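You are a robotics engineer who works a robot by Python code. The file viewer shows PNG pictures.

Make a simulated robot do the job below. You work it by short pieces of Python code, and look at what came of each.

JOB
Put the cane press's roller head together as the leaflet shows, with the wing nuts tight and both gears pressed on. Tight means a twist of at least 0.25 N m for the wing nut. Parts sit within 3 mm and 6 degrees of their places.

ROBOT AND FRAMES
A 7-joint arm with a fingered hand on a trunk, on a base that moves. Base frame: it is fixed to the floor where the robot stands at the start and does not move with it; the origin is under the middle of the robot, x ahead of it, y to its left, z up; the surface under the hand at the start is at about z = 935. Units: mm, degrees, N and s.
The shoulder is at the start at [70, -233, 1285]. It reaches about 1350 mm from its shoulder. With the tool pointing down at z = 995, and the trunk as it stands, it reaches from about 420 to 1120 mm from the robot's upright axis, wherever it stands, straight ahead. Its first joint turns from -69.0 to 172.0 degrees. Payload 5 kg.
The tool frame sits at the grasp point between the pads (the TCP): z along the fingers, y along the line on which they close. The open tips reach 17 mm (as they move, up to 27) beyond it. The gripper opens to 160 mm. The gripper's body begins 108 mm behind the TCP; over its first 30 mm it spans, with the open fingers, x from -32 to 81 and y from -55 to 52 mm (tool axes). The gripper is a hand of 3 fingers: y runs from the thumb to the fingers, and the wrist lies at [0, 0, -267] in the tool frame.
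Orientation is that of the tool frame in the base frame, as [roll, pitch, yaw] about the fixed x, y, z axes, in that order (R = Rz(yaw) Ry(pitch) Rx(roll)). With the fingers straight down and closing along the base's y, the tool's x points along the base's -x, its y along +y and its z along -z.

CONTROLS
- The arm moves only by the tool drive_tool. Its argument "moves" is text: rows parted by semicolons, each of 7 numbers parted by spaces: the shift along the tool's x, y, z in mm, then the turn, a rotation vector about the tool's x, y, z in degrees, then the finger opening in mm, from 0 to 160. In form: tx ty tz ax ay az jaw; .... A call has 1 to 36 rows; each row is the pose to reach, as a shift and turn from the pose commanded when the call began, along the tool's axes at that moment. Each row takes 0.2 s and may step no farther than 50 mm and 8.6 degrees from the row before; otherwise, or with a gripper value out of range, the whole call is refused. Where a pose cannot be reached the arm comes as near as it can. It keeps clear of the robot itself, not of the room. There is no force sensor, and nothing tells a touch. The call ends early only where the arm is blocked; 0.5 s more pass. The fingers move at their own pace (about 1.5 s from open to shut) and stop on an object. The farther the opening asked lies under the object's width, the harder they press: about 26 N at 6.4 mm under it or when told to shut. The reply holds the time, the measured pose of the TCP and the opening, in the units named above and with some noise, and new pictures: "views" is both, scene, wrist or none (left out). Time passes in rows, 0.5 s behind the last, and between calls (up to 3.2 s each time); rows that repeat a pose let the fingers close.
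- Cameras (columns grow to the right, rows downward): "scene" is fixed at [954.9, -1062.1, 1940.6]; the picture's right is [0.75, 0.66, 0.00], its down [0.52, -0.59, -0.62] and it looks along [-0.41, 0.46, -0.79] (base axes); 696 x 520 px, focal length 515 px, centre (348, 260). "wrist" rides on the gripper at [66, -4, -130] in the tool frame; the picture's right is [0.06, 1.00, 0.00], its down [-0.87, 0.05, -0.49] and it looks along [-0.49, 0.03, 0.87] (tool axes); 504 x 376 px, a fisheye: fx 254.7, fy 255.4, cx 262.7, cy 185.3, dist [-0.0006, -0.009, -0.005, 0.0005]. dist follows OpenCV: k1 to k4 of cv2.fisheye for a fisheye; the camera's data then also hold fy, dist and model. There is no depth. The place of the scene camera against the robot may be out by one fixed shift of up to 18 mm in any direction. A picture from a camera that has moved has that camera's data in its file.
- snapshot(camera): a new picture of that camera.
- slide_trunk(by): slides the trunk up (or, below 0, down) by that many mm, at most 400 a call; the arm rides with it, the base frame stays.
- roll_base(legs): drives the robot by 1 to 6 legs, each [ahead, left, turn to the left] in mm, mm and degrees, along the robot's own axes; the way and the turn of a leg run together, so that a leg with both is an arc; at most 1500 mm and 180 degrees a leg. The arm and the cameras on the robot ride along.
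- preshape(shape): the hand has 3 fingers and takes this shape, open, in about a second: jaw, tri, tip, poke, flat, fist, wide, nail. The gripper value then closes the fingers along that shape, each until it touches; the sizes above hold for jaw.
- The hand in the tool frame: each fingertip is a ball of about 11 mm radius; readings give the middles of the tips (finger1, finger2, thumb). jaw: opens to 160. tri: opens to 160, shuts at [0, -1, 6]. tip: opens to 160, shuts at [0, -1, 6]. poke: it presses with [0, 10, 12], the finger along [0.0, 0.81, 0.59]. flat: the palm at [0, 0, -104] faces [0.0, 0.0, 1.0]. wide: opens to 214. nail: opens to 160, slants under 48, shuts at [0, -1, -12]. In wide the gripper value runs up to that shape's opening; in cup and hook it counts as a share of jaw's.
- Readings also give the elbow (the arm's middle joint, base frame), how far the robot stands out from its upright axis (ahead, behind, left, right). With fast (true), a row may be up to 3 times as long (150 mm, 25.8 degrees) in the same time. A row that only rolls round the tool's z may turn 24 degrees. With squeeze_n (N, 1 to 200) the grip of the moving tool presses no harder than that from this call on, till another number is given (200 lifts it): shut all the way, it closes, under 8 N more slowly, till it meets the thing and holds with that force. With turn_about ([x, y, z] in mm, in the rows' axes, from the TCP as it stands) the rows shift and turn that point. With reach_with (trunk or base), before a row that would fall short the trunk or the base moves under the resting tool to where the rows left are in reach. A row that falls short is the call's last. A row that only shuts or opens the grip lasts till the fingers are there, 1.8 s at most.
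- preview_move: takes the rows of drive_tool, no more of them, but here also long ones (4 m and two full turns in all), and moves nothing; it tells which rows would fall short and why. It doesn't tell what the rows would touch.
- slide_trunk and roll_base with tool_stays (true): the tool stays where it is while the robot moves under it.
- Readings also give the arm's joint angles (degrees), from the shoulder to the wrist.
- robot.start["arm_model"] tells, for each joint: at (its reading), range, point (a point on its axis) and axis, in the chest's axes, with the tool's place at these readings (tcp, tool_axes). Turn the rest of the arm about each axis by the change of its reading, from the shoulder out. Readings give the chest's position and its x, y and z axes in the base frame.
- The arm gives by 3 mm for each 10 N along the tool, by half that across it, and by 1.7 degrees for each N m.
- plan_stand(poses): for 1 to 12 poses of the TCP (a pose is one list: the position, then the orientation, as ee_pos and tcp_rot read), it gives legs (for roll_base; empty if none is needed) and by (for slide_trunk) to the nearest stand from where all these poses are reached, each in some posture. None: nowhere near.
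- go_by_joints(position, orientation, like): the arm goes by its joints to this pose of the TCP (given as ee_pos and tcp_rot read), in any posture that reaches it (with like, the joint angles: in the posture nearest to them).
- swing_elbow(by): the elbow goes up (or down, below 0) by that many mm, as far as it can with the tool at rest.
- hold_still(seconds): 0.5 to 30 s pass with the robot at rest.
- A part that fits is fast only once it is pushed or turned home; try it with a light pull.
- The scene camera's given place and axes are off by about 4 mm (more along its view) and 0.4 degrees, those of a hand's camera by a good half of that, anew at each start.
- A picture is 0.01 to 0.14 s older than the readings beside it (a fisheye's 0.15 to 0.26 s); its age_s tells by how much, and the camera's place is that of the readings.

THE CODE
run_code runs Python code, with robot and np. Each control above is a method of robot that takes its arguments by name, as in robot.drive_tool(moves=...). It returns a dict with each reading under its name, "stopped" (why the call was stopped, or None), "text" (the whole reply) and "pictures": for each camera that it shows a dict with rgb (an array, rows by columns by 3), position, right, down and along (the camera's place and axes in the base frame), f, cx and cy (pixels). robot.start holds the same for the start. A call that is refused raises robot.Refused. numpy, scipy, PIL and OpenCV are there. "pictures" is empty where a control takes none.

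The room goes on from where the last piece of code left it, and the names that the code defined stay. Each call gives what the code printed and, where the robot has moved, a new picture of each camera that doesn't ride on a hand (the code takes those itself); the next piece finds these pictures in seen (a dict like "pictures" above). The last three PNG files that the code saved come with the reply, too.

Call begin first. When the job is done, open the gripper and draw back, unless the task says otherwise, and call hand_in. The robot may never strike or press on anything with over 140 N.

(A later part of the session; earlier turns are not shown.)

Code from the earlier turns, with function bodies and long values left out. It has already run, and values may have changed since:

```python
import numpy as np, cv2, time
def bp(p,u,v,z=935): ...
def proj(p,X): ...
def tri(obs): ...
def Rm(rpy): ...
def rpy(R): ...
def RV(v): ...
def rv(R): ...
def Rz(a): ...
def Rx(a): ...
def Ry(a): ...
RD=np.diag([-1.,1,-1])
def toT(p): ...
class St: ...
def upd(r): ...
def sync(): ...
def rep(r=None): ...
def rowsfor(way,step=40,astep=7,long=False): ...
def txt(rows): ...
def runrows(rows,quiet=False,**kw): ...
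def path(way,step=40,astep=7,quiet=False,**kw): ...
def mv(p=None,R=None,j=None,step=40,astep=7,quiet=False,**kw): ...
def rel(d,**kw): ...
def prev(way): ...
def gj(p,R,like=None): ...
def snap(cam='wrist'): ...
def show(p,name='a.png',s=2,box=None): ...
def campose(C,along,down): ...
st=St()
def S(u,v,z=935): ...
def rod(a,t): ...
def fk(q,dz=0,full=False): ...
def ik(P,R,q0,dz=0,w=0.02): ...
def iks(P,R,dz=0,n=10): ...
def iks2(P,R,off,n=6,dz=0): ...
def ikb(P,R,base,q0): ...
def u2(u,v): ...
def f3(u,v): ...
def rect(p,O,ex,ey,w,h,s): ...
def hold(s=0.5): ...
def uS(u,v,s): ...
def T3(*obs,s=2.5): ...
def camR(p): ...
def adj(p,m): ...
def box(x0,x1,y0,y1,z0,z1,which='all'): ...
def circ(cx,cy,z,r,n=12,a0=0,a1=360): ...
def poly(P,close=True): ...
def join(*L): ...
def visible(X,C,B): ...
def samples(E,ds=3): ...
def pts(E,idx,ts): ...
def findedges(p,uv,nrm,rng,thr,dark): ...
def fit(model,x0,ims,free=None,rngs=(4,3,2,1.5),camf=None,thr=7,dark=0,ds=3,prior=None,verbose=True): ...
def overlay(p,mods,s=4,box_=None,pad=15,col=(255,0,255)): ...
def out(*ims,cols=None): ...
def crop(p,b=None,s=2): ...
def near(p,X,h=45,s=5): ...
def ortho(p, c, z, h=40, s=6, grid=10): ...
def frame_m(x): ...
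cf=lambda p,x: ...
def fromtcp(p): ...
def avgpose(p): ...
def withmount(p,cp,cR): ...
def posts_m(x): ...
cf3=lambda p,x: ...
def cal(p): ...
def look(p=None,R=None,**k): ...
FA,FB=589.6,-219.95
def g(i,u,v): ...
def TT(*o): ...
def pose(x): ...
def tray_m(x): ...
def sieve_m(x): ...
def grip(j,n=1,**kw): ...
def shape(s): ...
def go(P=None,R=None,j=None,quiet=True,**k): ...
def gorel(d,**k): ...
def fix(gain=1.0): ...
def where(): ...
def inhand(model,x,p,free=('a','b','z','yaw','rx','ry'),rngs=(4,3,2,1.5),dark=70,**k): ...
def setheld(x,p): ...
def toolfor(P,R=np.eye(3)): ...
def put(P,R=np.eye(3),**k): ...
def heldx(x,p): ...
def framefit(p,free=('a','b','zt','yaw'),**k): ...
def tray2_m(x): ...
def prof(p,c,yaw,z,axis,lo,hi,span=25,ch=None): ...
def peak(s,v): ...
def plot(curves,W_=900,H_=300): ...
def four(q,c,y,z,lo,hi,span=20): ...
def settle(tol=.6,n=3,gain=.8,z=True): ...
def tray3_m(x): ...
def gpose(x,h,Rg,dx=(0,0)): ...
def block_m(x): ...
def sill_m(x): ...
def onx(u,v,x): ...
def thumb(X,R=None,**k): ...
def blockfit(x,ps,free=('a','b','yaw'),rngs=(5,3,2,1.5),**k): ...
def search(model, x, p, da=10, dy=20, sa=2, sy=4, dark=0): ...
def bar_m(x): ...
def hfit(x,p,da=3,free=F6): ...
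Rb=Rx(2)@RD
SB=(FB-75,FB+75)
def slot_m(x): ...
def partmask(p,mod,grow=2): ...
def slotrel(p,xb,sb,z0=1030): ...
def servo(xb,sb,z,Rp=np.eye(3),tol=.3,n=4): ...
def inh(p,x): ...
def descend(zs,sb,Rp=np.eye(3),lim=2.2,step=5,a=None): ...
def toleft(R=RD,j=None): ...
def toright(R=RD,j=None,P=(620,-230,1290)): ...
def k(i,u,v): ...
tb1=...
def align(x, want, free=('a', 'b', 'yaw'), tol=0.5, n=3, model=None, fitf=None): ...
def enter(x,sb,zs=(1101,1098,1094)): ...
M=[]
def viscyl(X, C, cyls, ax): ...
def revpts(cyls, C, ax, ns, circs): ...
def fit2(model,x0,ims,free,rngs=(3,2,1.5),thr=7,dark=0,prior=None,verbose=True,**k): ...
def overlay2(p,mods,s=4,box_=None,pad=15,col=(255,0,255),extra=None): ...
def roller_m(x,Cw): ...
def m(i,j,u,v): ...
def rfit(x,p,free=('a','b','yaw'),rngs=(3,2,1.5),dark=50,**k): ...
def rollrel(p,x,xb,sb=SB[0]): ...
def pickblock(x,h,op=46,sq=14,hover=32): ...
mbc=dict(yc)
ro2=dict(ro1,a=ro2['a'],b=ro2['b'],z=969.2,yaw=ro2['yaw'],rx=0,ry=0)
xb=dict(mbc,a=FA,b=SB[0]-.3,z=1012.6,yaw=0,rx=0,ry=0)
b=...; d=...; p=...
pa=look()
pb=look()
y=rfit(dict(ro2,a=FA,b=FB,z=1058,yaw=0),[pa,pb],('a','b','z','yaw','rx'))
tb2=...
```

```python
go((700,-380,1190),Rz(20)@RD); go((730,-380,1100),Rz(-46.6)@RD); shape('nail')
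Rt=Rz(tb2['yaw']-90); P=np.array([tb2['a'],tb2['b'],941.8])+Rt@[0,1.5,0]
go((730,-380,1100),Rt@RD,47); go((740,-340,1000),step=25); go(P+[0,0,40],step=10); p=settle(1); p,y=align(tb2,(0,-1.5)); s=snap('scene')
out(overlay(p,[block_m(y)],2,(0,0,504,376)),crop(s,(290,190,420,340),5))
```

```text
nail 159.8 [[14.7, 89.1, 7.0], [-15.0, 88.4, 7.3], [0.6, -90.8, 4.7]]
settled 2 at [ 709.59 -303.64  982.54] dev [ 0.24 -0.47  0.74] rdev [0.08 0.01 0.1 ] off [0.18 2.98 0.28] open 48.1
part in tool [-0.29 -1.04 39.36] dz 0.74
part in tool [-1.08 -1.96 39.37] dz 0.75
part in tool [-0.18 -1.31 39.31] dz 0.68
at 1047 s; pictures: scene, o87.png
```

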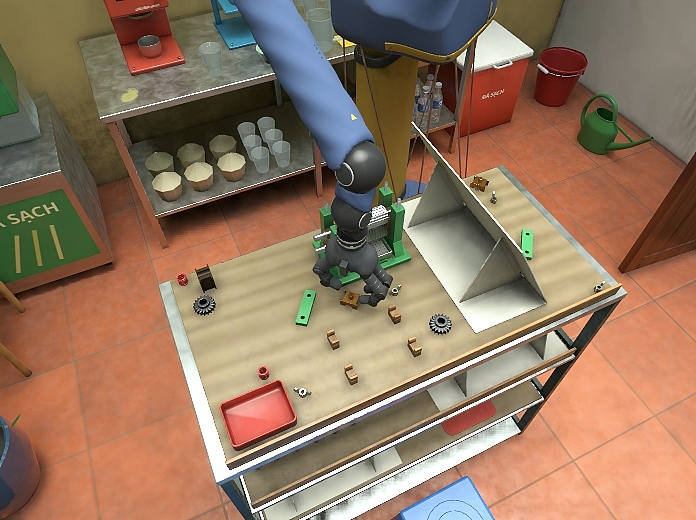

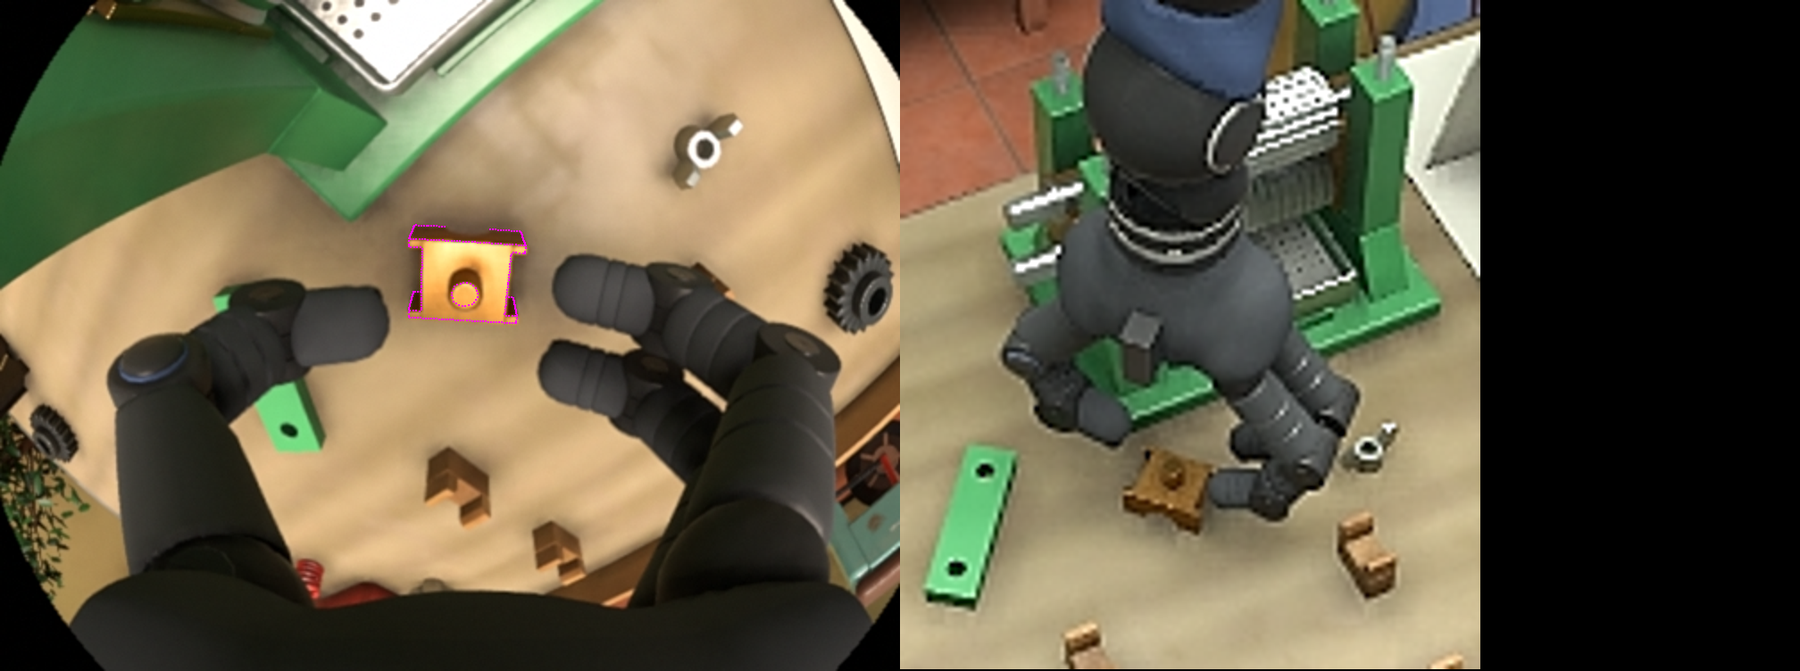

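```python
import inspect
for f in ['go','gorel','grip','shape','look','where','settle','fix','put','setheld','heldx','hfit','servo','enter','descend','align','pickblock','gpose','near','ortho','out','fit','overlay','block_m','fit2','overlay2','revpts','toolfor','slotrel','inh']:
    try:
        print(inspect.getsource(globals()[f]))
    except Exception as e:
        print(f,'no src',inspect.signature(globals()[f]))
print(tb2,P,rpy(Rt))
p=look(); out(p['rgb'])
```

```text
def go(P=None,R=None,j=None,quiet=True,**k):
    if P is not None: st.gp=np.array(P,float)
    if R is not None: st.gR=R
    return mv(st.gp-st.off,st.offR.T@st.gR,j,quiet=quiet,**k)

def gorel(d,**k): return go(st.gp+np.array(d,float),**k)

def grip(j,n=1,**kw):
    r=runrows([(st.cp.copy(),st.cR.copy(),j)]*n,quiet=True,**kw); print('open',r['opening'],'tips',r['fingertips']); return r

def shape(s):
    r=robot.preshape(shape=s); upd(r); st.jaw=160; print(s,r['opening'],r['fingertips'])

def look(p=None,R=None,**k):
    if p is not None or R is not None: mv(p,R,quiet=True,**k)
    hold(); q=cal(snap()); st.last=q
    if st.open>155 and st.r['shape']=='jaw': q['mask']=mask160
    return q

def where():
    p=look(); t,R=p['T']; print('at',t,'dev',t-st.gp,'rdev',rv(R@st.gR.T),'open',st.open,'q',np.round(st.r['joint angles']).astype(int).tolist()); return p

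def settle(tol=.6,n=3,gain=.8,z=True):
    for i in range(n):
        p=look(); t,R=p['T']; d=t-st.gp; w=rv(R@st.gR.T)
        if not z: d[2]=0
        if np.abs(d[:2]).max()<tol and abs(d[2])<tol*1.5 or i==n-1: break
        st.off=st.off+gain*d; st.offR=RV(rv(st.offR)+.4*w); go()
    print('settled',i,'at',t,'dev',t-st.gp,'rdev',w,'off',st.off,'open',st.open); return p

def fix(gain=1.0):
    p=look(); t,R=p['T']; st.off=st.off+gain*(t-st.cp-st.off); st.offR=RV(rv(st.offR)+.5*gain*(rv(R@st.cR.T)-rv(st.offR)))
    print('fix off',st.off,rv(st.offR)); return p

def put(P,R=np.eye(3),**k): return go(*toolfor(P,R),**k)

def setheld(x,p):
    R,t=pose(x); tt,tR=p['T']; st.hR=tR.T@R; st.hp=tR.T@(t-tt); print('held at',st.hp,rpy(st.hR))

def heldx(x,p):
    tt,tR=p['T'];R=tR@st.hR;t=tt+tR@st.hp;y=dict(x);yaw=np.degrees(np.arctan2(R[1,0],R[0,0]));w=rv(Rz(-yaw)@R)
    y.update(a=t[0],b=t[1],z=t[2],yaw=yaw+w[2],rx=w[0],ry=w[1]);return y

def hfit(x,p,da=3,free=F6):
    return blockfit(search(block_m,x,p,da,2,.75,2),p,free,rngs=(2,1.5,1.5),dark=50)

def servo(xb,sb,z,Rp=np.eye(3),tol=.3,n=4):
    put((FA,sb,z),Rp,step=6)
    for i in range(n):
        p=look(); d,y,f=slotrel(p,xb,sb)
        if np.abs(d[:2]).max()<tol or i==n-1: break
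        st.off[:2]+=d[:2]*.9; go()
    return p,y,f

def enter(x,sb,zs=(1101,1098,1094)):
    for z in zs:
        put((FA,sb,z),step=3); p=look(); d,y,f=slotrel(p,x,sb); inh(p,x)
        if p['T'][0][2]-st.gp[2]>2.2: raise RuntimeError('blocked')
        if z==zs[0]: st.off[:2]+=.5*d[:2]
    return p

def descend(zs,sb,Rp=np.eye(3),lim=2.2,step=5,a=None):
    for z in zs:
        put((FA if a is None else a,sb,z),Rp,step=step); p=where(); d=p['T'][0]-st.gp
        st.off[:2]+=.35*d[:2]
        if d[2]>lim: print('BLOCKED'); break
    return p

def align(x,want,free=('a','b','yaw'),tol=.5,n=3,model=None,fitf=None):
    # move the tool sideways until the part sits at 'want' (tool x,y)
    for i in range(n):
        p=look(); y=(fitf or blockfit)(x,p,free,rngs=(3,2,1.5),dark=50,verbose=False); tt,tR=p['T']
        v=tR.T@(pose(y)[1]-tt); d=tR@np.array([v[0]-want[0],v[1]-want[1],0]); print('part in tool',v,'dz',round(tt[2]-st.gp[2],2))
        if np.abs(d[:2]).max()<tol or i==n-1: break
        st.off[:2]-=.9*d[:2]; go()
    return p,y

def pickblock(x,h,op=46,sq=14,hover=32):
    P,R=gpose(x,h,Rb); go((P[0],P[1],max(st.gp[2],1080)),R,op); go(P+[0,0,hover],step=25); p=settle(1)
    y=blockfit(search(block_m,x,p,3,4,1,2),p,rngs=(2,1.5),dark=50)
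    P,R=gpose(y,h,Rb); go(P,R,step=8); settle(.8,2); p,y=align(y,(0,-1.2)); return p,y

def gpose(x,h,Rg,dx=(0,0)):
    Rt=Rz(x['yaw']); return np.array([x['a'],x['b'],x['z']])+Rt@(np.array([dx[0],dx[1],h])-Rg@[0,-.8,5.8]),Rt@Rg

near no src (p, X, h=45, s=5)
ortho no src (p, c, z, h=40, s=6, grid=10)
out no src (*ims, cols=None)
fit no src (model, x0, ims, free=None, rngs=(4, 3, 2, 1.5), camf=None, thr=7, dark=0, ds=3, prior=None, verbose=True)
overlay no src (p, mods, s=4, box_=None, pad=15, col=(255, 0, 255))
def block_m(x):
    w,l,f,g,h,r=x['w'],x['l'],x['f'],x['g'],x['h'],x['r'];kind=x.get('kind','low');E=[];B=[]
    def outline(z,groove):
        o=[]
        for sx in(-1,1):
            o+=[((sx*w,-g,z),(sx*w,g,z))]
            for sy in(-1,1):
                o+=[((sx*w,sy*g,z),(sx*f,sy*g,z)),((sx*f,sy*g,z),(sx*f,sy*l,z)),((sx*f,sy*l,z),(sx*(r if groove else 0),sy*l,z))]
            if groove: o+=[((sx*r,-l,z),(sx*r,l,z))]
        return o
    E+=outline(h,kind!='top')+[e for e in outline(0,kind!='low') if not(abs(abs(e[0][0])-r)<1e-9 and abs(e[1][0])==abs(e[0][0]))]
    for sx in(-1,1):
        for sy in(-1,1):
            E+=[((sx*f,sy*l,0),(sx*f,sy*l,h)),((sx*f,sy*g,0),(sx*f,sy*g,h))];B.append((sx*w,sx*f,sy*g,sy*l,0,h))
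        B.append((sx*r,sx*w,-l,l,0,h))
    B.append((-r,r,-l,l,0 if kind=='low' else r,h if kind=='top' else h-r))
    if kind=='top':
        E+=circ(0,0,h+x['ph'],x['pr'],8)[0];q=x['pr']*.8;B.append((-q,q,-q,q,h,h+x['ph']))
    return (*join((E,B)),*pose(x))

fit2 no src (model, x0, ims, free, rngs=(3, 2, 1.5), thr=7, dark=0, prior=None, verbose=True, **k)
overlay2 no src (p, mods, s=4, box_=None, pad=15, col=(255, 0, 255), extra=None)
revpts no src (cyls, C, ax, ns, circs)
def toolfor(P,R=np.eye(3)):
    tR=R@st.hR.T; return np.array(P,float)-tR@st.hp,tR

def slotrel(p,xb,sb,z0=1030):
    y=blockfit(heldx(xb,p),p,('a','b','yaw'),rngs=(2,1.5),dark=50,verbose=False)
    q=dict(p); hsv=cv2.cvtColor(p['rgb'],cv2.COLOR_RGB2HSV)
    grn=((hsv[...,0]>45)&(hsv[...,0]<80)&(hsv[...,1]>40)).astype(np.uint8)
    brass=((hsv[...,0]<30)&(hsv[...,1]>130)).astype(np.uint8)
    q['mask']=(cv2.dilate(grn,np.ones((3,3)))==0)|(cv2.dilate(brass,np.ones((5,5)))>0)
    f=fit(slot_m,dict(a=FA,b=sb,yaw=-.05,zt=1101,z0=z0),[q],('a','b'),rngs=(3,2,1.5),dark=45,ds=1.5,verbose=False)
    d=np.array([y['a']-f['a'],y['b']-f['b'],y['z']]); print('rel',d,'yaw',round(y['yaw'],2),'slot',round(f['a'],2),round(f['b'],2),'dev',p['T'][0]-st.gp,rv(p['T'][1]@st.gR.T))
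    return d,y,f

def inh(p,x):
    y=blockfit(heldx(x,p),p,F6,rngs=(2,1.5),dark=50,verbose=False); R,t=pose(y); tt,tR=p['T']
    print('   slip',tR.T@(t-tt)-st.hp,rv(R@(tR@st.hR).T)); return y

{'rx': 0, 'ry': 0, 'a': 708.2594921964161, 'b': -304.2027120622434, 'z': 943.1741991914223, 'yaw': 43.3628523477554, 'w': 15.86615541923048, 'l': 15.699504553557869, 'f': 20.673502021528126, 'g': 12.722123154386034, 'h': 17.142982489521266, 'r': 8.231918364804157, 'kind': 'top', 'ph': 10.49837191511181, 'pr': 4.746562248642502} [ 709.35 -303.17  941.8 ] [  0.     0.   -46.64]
at 1048 s; pictures: scene, o88.png
```

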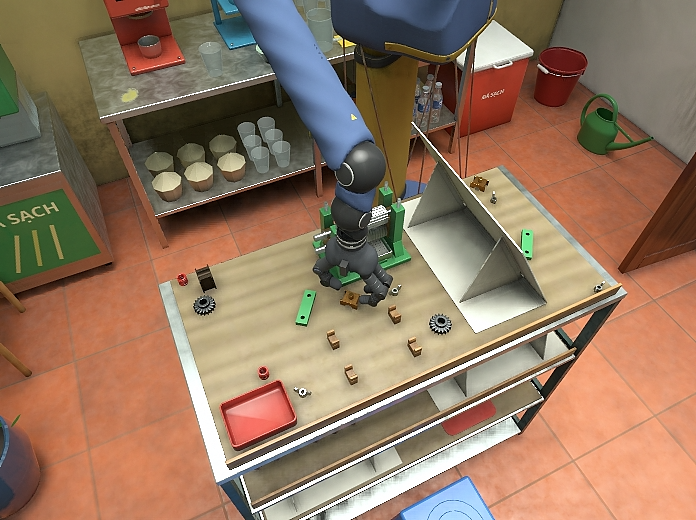

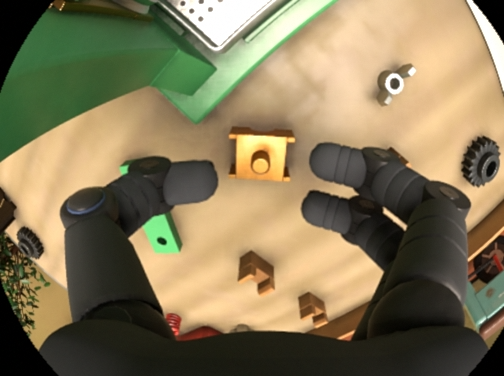

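```python
go(P+[0,0,18],step=8); p=settle(.8,2)
p,y=align(tb2,(0,-1.3))
go(P+[0,0,6],step=5); p=where()
out(p['rgb'],overlay(p,[block_m(y)],5))
```

```text
settled 1 at [ 708.91 -303.83  961.16] dev [-0.44 -0.65  1.36] rdev [0.06 0.08 0.08] off [0.13 4.16 0.42] open 48.1
part in tool [-0.57 -0.43 17.94] dz 1.31
part in tool [-0.42 -0.85 18.64] dz 2.02
part in tool [ 0.51 -1.66 17.75] dz 1.13
at [ 711.12 -302.41  949.58] dev [1.77 0.76 1.78] rdev [0.1  0.01 0.08] open 48.1 q [40, 109, -74, 93, -57, 12, 68]
at 1054 s; pictures: scene, o89.png
```

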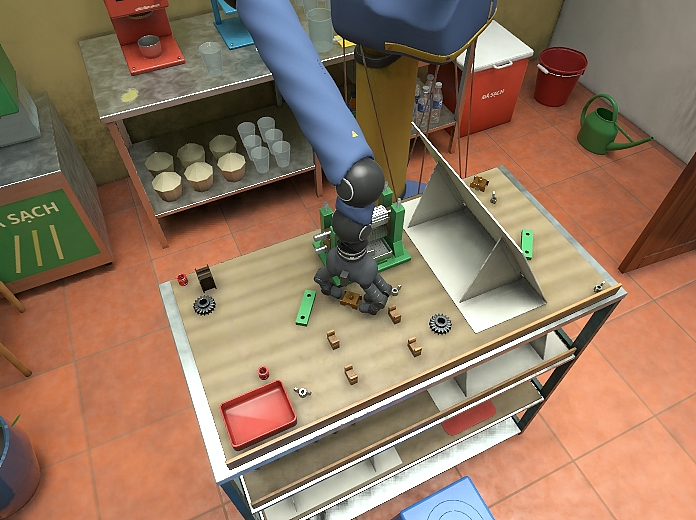

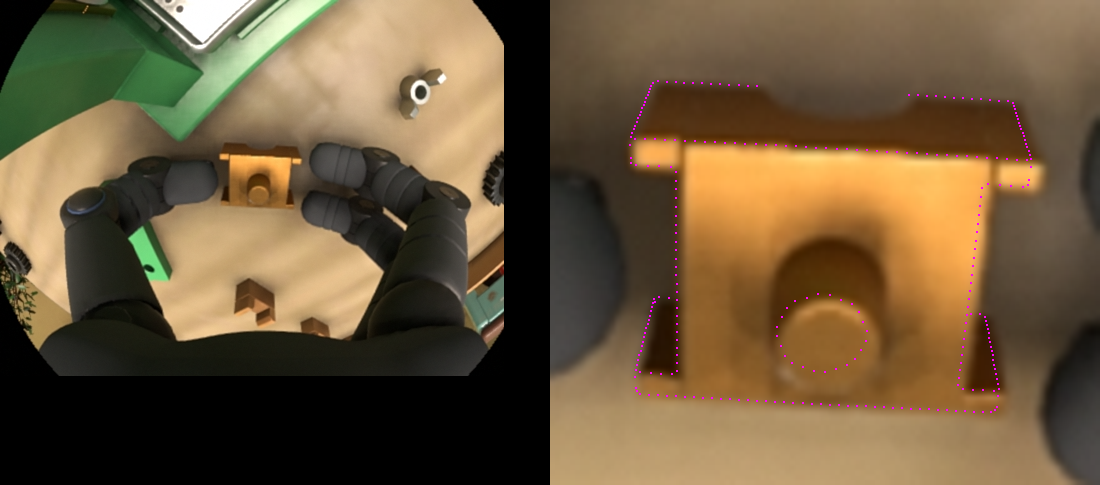

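```python
y2=blockfit(y,p,('a','b','yaw','z'),rngs=(2,1.5),dark=50)
y3=fit(block_m,dict(y2,ph=12.5,pr=5.4),[p],('ph','pr'),rngs=(3,2,1.5),dark=30); print(y3)
o1=overlay(p,[block_m(y3)],5)
for dz in (3,1,-1,-2.5):
    go(P+[0,0,dz],step=4); p=where()
    if p['T'][0][2]-st.gp[2]>2.6: break
out(o1,p['rgb'])
```

```text
{'a': 709.58, 'b': -303.53, 'yaw': 43.21, 'z': 944.21} n 165 med 0.14
{'ph': 11.8, 'pr': 5.35} n 86 med 0.15
{'rx': 0, 'ry': 0, 'a': 709.5794093381237, 'b': -303.5326902021422, 'z': 944.2138091573546, 'yaw': 43.20793641060361, 'w': 15.86615541923048, 'l': 15.699504553557869, 'f': 20.673502021528126, 'g': 12.722123154386034, 'h': 17.142982489521266, 'r': 8.231918364804157, 'kind': 'top', 'ph': 11.79581878732369, 'pr': 5.34870361482267}
at [ 710.11 -304.01  946.57] dev [ 0.76 -0.83  1.77] rdev [0.07 0.07 0.09] open 48.1 q [40, 108, -74, 93, -57, 12, 68]
at [ 710.18 -303.5   943.45] dev [ 0.83 -0.33  0.65] rdev [0.09 0.08 0.13] open 48.1 q [40, 108, -74, 93, -56, 12, 68]
at [ 710.54 -302.57  943.05] dev [1.19 0.6  2.25] rdev [ 0.11 -0.17  0.12] open 47.9 q [40, 108, -74, 93, -56, 12, 68]
at [ 710.33 -303.28  942.73] dev [ 0.98 -0.11  3.43] rdev [ 0.19 -0.19  0.14] open 48.1 q [40, 108, -74, 93, -56, 12, 68]
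at 1058 s; pictures: scene, o90.png
```

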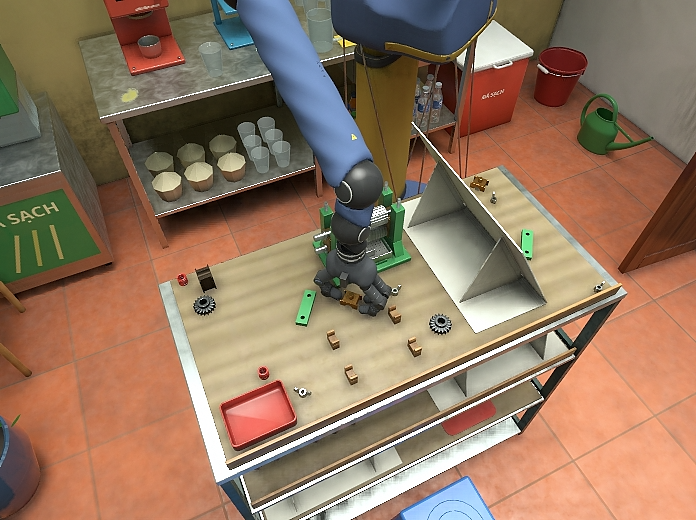

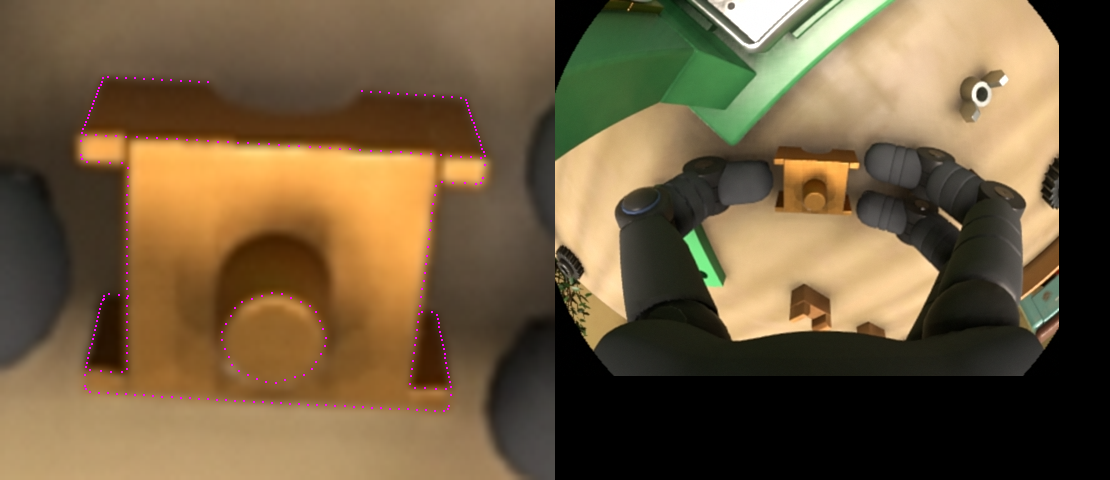

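```python
tb2.update(y3); tb1.update(ph=y3['ph'],pr=y3['pr'])
go(P+[0,0,-.3],step=4); grip(0,squeeze_n=10); hold(1); p1=where()
gorel((0,0,6),step=4); p2=where(); hold(4); p3=where()
h=hfit(tb2,p3); 
out(p1['rgb'],p3['rgb'],overlay(p3,[block_m(h)],5))
```

```text
open 34.4 tips [[15.1, 27.1, -11.8], [-14.9, 27.9, -11.6], [-0.6, -29.0, -13.8]]
at [ 711.2  -302.6   941.86] dev [1.85 0.58 0.36] rdev [0.13 0.04 0.11] open 32.9 q [40, 108, -74, 93, -56, 12, 68]
at [ 709.76 -302.05  949.56] dev [0.41 1.12 2.06] rdev [0.1  0.04 0.14] open 32.5 q [41, 109, -74, 93, -57, 12, 68]
at [ 710.34 -302.12  949.26] dev [0.99 1.05 1.76] rdev [0.1  0.04 0.14] open 32.3 q [41, 109, -74, 93, -57, 12, 68]
{'a': 707.28, 'b': -303.41, 'z': 949.67, 'yaw': 43.73, 'rx': 0.34, 'ry': -1.14} n 145 med 0.19
at 1067 s; pictures: scene, o91.png
```

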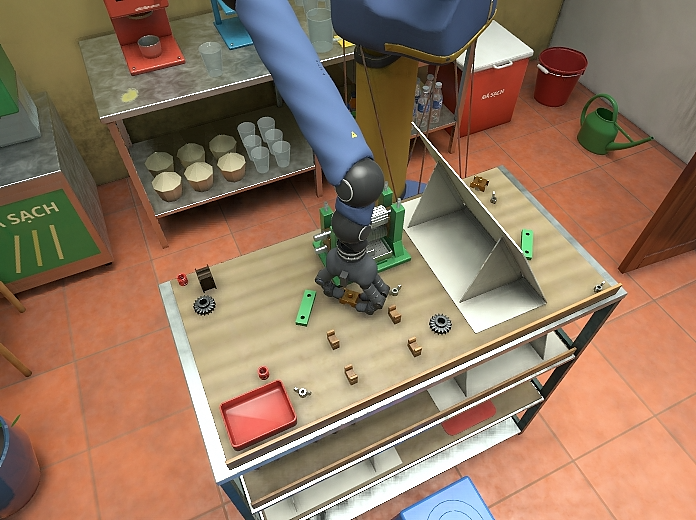

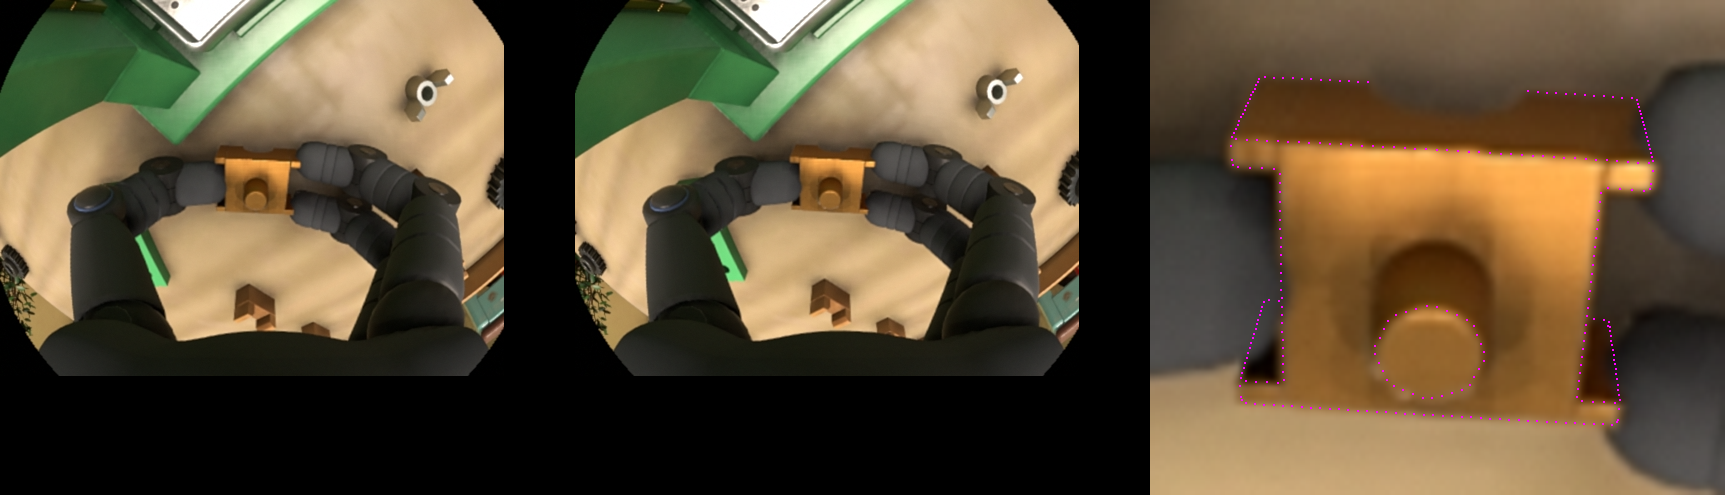

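```python
setheld(h,p3)
gorel((0,0,60),step=15)
put((700,-520,1010),Rz(0),step=25); p=where()
put((700,-520,955),step=15); p=settle(1,2); h2=inh(p,tb2); print(h2)
out(p['rgb'])
```

```text
held at [ 1.17 -3.1  -0.4 ] [-179.76    1.1    89.77]
at [ 704.82 -521.78 1011.55] dev [ 1.73 -0.59  2.01] rdev [-0.12 -0.12  0.03] open 32.3 q [41, 108, -76, 65, -64, 26, 87]
settled 1 at [ 703.11 -520.51  955.6 ] dev [0.02 0.68 1.05] rdev [-0.2  -0.14  0.07] off [0.3  2.23 1.73] open 32.3
   slip [-0.25 -0.06 -0.07] [-0.85  1.33 -0.52]
{'rx': -1.051267529321678, 'ry': 1.189629805084797, 'a': 699.9625611789746, 'b': -519.5751069546444, 'z': 956.116498603451, 'yaw': -0.44203457208769564, 'w': 15.86615541923048, 'l': 15.699504553557869, 'f': 20.673502021528126, 'g': 12.722123154386034, 'h': 17.142982489521266, 'r': 8.231918364804157, 'kind': 'top', 'ph': 11.79581878732369, 'pr': 5.34870361482267}
at 1074 s; pictures: scene, o92.png
```

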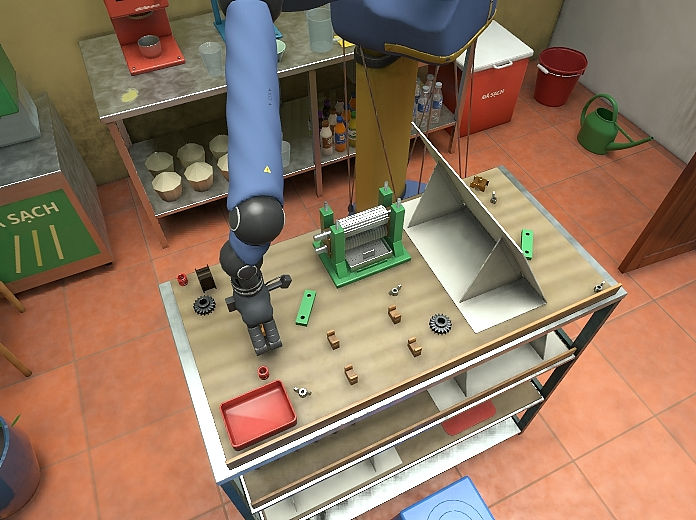

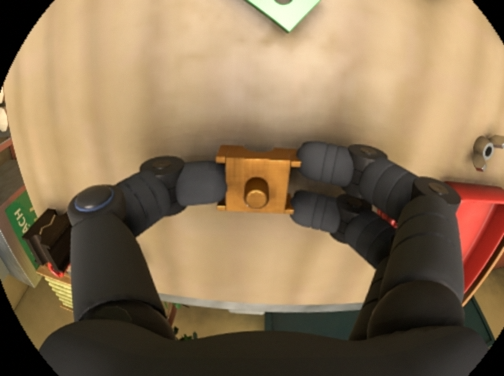

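```python
for z in (947,944,942.3):
    put((700,-520,z),step=4); p=where()
grip(47); p=where(); gorel((0,0,40),step=12); gorel((0,0,70),step=30)
shape('jaw'); grip(46,squeeze_n=200)
tb2.update(a=700,b=-520,z=943.8,yaw=0,rx=0,ry=0)
go((700,-520,1050),Rb,46); go((700,-520,1000),Rb,46,step=25); p=settle(1,2)
y=blockfit(search(block_m,tb2,p,4,4,1,2),p,rngs=(2,1.5),dark=50)
out(p['rgb'],overlay(p,[block_m(y)],5))
```

```text
at [ 703.45 -520.85  946.97] dev [0.37 0.34 0.43] rdev [-0.15 -0.16  0.03] open 32.3 q [42, 105, -84, 65, -58, 26, 90]
at [ 701.84 -521.17  944.47] dev [-1.24  0.01  0.93] rdev [-0.15 -0.17  0.01] open 32.3 q [42, 105, -84, 65, -57, 26, 90]
at [ 702.97 -519.28  942.88] dev [-0.12  1.9   1.04] rdev [-0.17 -0.18 -0.01] open 32.3 q [42, 105, -84, 65, -57, 26, 90]
open 48.2 tips [[14.8, 36.1, -12.0], [-14.7, 35.1, -11.8], [0.1, -34.7, -13.3]]
at [ 703.06 -520.7   943.2 ] dev [-0.02  0.49  1.35] rdev [-0.11 -0.38  0.05] open 48.2 q [42, 105, -84, 65, -57, 26, 90]
jaw 158.9 [[14.8, 90.4, 6.7], [-15.2, 90.4, 5.9], [0.0, -89.8, 5.0]]
open 45.7 tips [[15.5, 33.6, 5.9], [-15.7, 33.4, 6.4], [-0.4, -35.2, 4.3]]
settled 0 at [ 700.47 -519.65 1001.05] dev [0.47 0.35 1.05] rdev [ 0.09  0.   -0.05] off [0.3  2.23 1.73] open 45.7
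{'a': 699.83, 'b': -519.21, 'yaw': -0.2} n 205 med 0.22
at 1089 s; pictures: scene, o93.png
```

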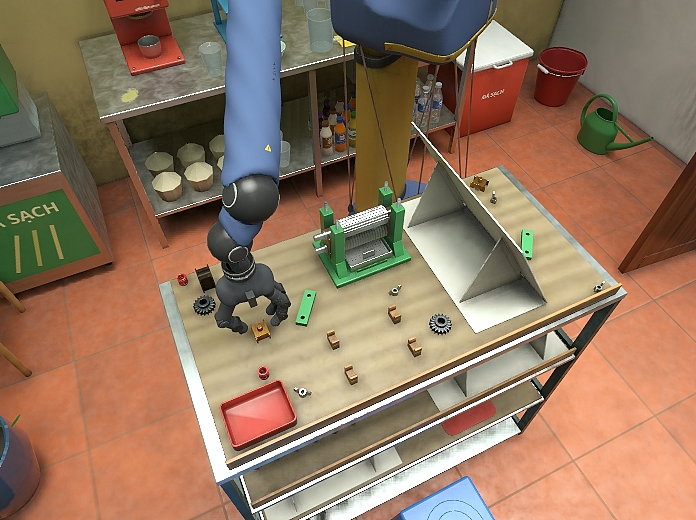

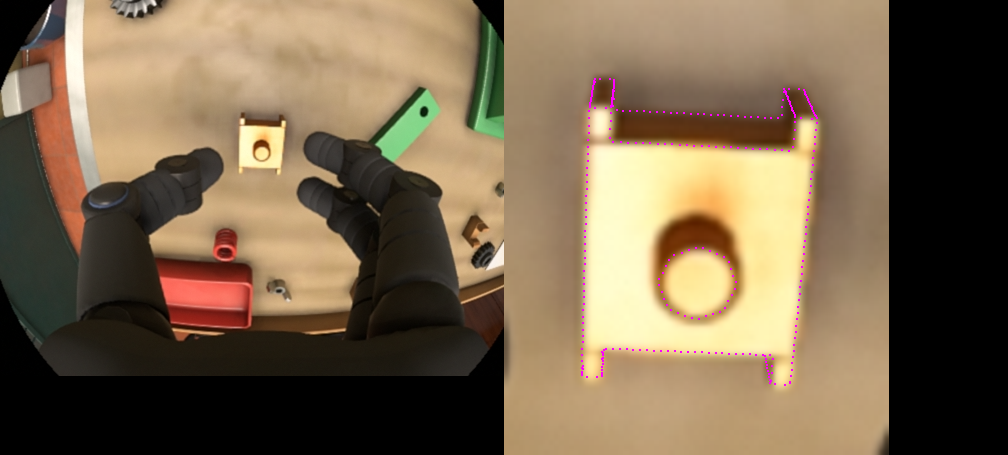

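```python
tb2.update(y)
P,R=gpose(y,13.3,Rb); go(P+[0,0,8],R,step=10); settle(.7,2); p,y=align(y,(0,-1.2))
for dz in (2,0,-1.5):
    go(P+[0,0,dz],step=4); p=where()
out(p['rgb'],overlay(p,[block_m(y)],5))
```

```text
settled 0 at [ 699.87 -517.95  971.94] dev [0.04 0.67 1.02] rdev [0.11 0.02 0.1 ] off [0.3  2.23 1.73] open 45.7
part in tool [ 0.43 -1.81 28.24] dz 1.17
part in tool [ 0.45 -1.77 28.25] dz 1.17
part in tool [-0.49 -1.   28.88] dz 1.77
at [ 697.92 -518.39  966.78] dev [-1.91  0.23  1.86] rdev [0.11 0.04 0.14] open 45.7 q [25, 108, -78, 68, -45, 35, 7]
at [ 698.89 -518.91  964.2 ] dev [-0.94 -0.29  1.28] rdev [0.12 0.01 0.12] open 45.7 q [25, 108, -78, 68, -45, 35, 7]
at [ 698.85 -518.8   963.2 ] dev [-0.98 -0.18  1.78] rdev [-0.06 -0.02  0.14] open 45.8 q [25, 108, -78, 68, -45, 35, 7]
at 1096 s; pictures: scene, o94.png
```

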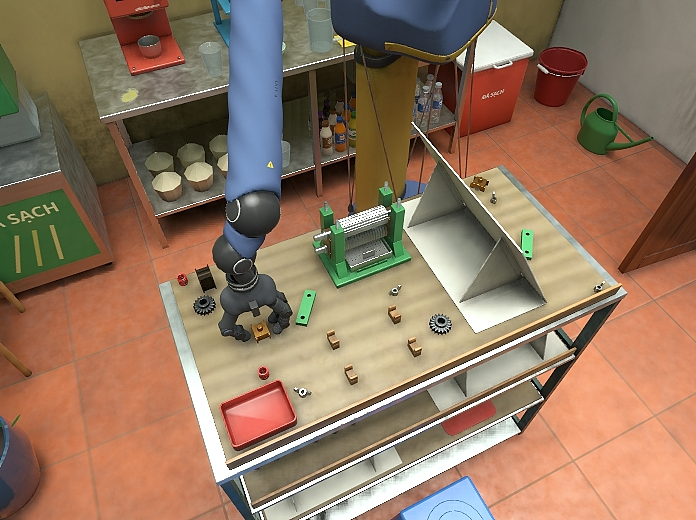

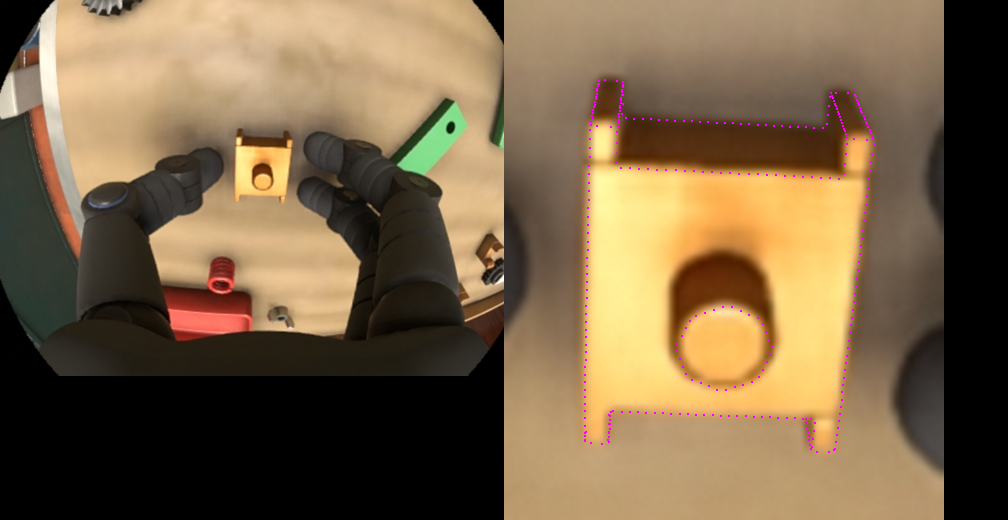

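```python
grip(0,squeeze_n=14); p1=where(); gorel((0,0,5),step=3); p2=where(); h=hfit(y,p2); setheld(h,p2)
hold(6); p3=where(); h3=inh(p3,y)
out(p3['rgb'],overlay(p3,[block_m(h3)],5))
```

```text
open 27.8 tips [[15.2, 23.5, 6.1], [-14.9, 22.6, 5.6], [0.2, -25.9, 5.1]]
at [ 698.84 -519.55  963.21] dev [-0.99 -0.93  1.78] rdev [-0.12  0.04  0.07] open 27.8 q [25, 108, -78, 68, -45, 35, 7]
at [ 698.48 -520.02  966.19] dev [-1.35 -1.4  -0.24] rdev [0.09 0.02 0.15] open 27.3 q [25, 108, -78, 68, -45, 35, 7]
{'a': 699.34, 'b': -520.81, 'z': 946.04, 'yaw': -0.97, 'rx': -0.45, 'ry': 0.23} n 195 med 0.24
held at [-0.87 -1.52 20.11] [ 177.46   -0.17 -179.08]
at [ 698.53 -520.    966.19] dev [-1.3  -1.38 -0.24] rdev [0.1  0.02 0.15] open 27.0 q [25, 108, -78, 68, -45, 35, 7]
   slip [-0.08 -0.01 -0.09] [-1.28 -0.52 -0.22]
at 1106 s; pictures: scene, o95.png
```

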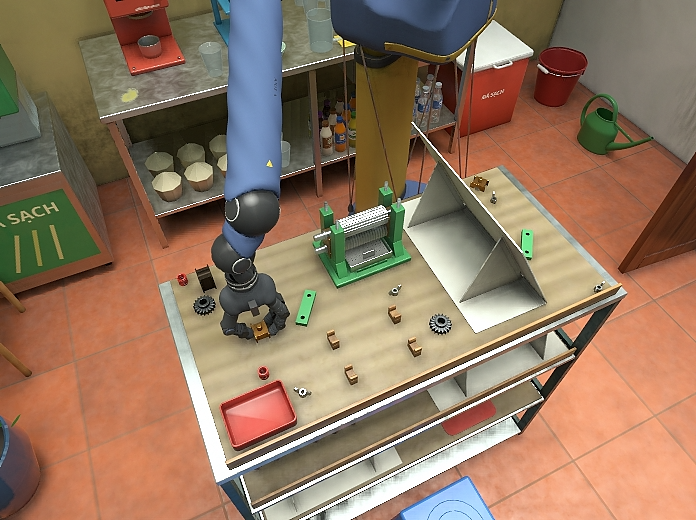

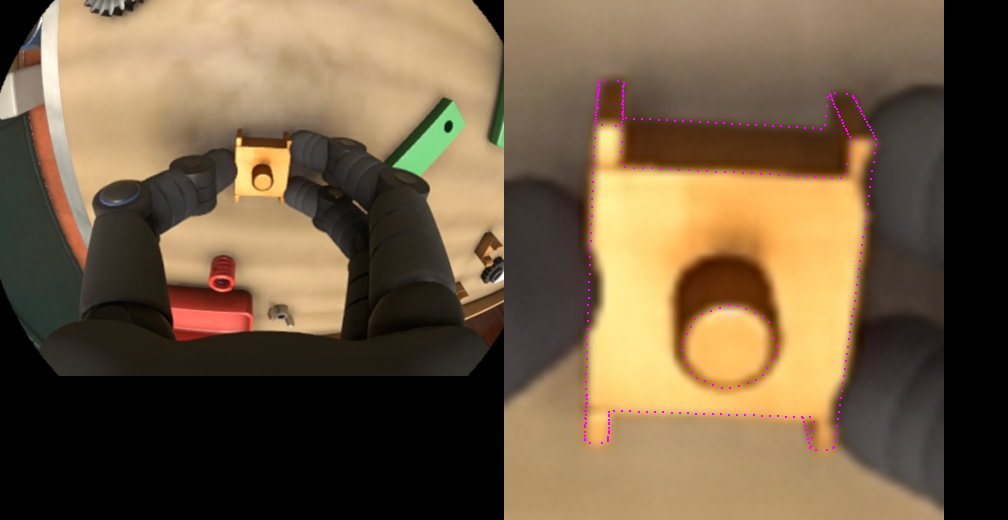

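```python
hold(8); p3=where(); h3=inh(p3,y); print(st.r['fingertips'])
out(p3['rgb'],overlay(p3,[block_m(h3)],5))
```

```text
at [ 698.48 -520.02  966.19] dev [-1.35 -1.4  -0.24] rdev [0.1  0.02 0.15] open 28.0 q [25, 108, -78, 68, -45, 35, 7]
   slip [-0.02  0.12 -0.32] [-0.14 -0.18  0.25]
[[14.6, 22.9, 5.9], [-14.9, 22.6, 5.6], [0.0, -26.2, 4.1]]
at 1114 s; pictures: scene, o96.png
```

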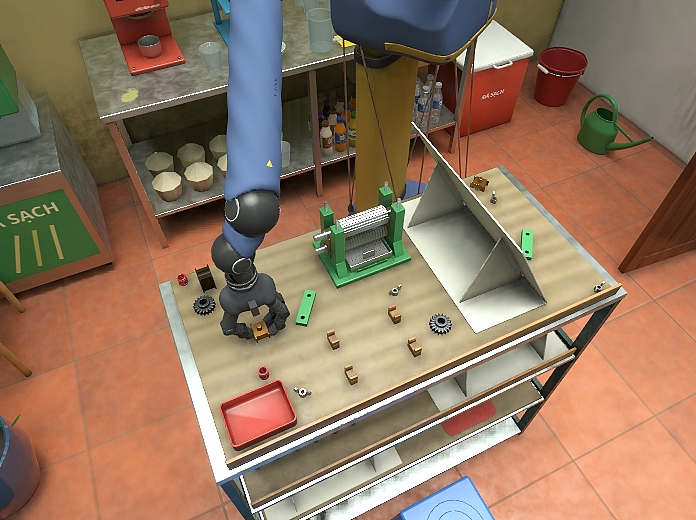

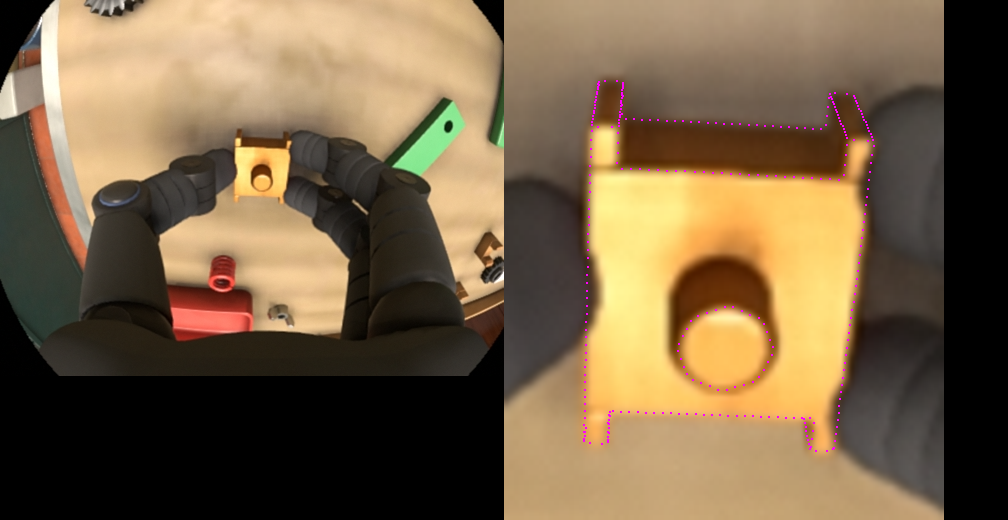

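```python
setheld(h3,p3)
put((700,-520,1000),step=12); put((690,-480,1150),step=30); put((FA,SB[0],1145),step=30); p=where(); h=inh(p,y)
put((FA,SB[0],1112),step=10); p=settle(.7,2); h=hfit(heldx(y,p),p); 
print(h['rx'],h['ry'],h['yaw'])
out(p['rgb'],overlay(p,[block_m(h)],5))
```

```text
held at [-0.89 -1.4  19.79] [ 177.32    0.   -179.34]
at [ 585.91 -296.46 1163.62] dev [-2.78 -1.97 -1.21] rdev [ 0.11 -0.06 -0.39] open 28.3 q [35, 133, -66, 110, -56, 27, 24]
   slip [-0.59  0.06  0.84] [ 0.86 -0.52 -0.32]
settled 1 at [ 587.07 -294.44 1131.68] dev [-1.62  0.04 -0.15] rdev [ 0.1  -0.08 -0.3 ] off [-0.12  2.4   1.96] open 27.5
{'a': 588.48, 'b': -295.03, 'z': 1111.79, 'yaw': -0.97, 'rx': -0.47, 'ry': -1.61} n 198 med 0.25
-0.4661090401421083 -1.6080324328456481 -0.9737016886816064
at 1123 s; pictures: scene, o97.png
```

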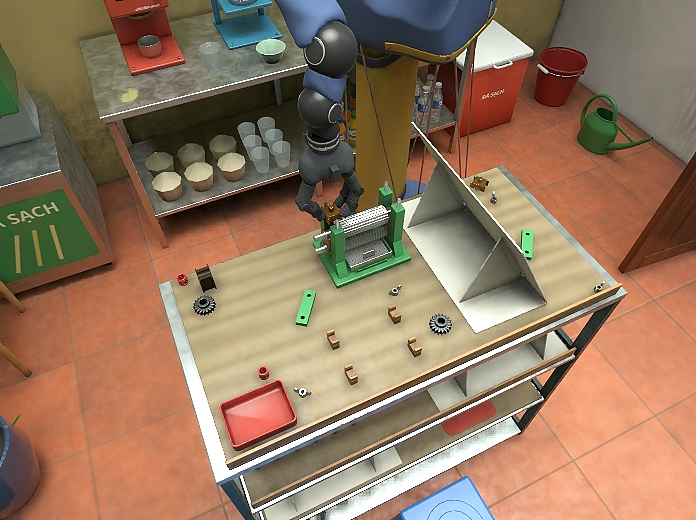

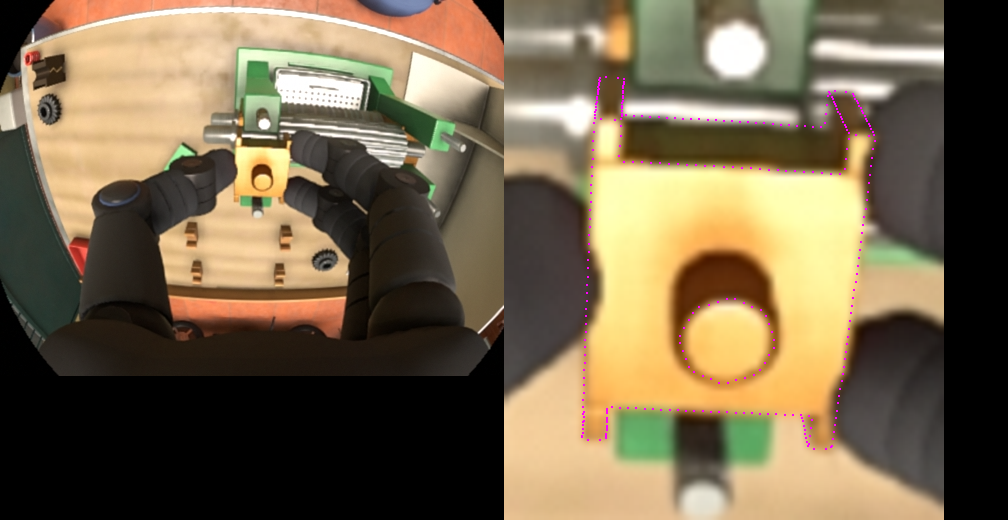

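```python
setheld(h,p)
p,yy,f=servo(y,SB[0],1104)
h=inh(p,y)
out(p['rgb'],overlay(p,[block_m(h),slot_m(f)],5))
```

```text
held at [-1.37 -1.56 19.84] [ 176.75    1.56 -178.74]
rel [  -1.29    0.65 1103.5 ] yaw -0.36 slot 590.76 -295.04 dev [-0.15  0.55 -0.51] [-0.21 -0.1  -0.12]
rel [  -0.04    0.25 1103.63] yaw -0.24 slot 591.29 -295.41 dev [ 1.68 -0.02 -0.38] [-0.24 -0.16 -0.12]
   slip [-0.23  0.35  0.46] [ 1.88 -0.38  0.15]
at 1125 s; pictures: scene, o98.png
```

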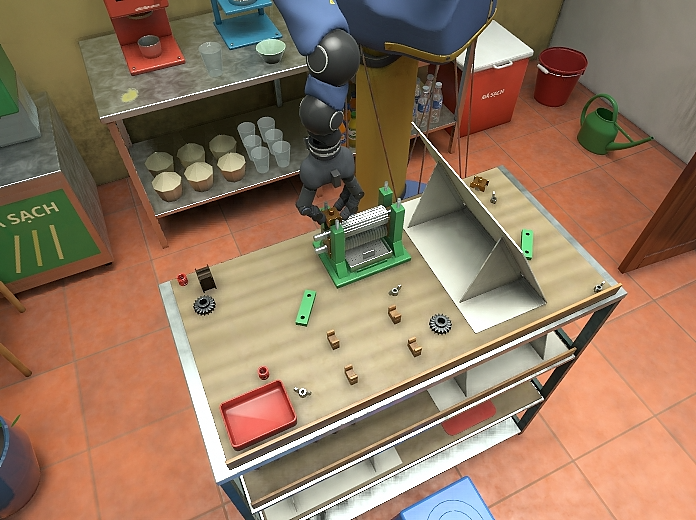

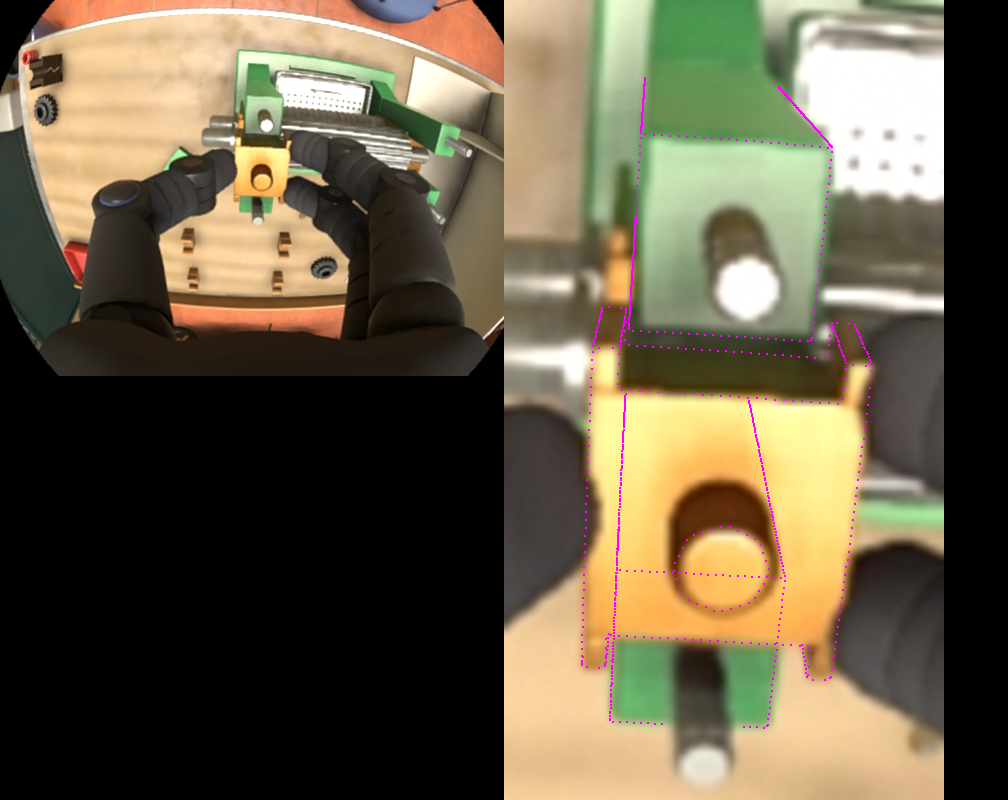

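```python
p=enter(y,SB[0]); h=inh(p,y)
out(p['rgb'],overlay(p,[block_m(h)],5))
```

```text
rel [  -0.13   -0.74 1102.55] yaw -0.35 slot 589.89 -294.43 dev [ 0.23 -0.09  1.54] [-0.24 -0.1  -0.13]
   slip [-0.17  0.42  0.44] [ 2.11 -0.26  0.09]
rel [  -0.12    0.53 1098.03] yaw -0.34 slot 589.67 -294.67 dev [0.02 1.06 0.02] [-0.22 -0.06 -0.12]
   slip [ 0.43 -0.36 -0.42] [-0.71  0.43 -0.21]
rel [   0.17    0.48 1093.66] yaw -0.2 slot 590.38 -295.38 dev [ 1.05  0.34 -0.34] [-0.28 -0.14 -0.09]
   slip [ 0.2  -0.26 -0.05] [-0.21  0.09 -0.13]
   slip [ 0.2  -0.26 -0.05] [-0.21  0.09 -0.13]
at 1128 s; pictures: scene, o99.png
```

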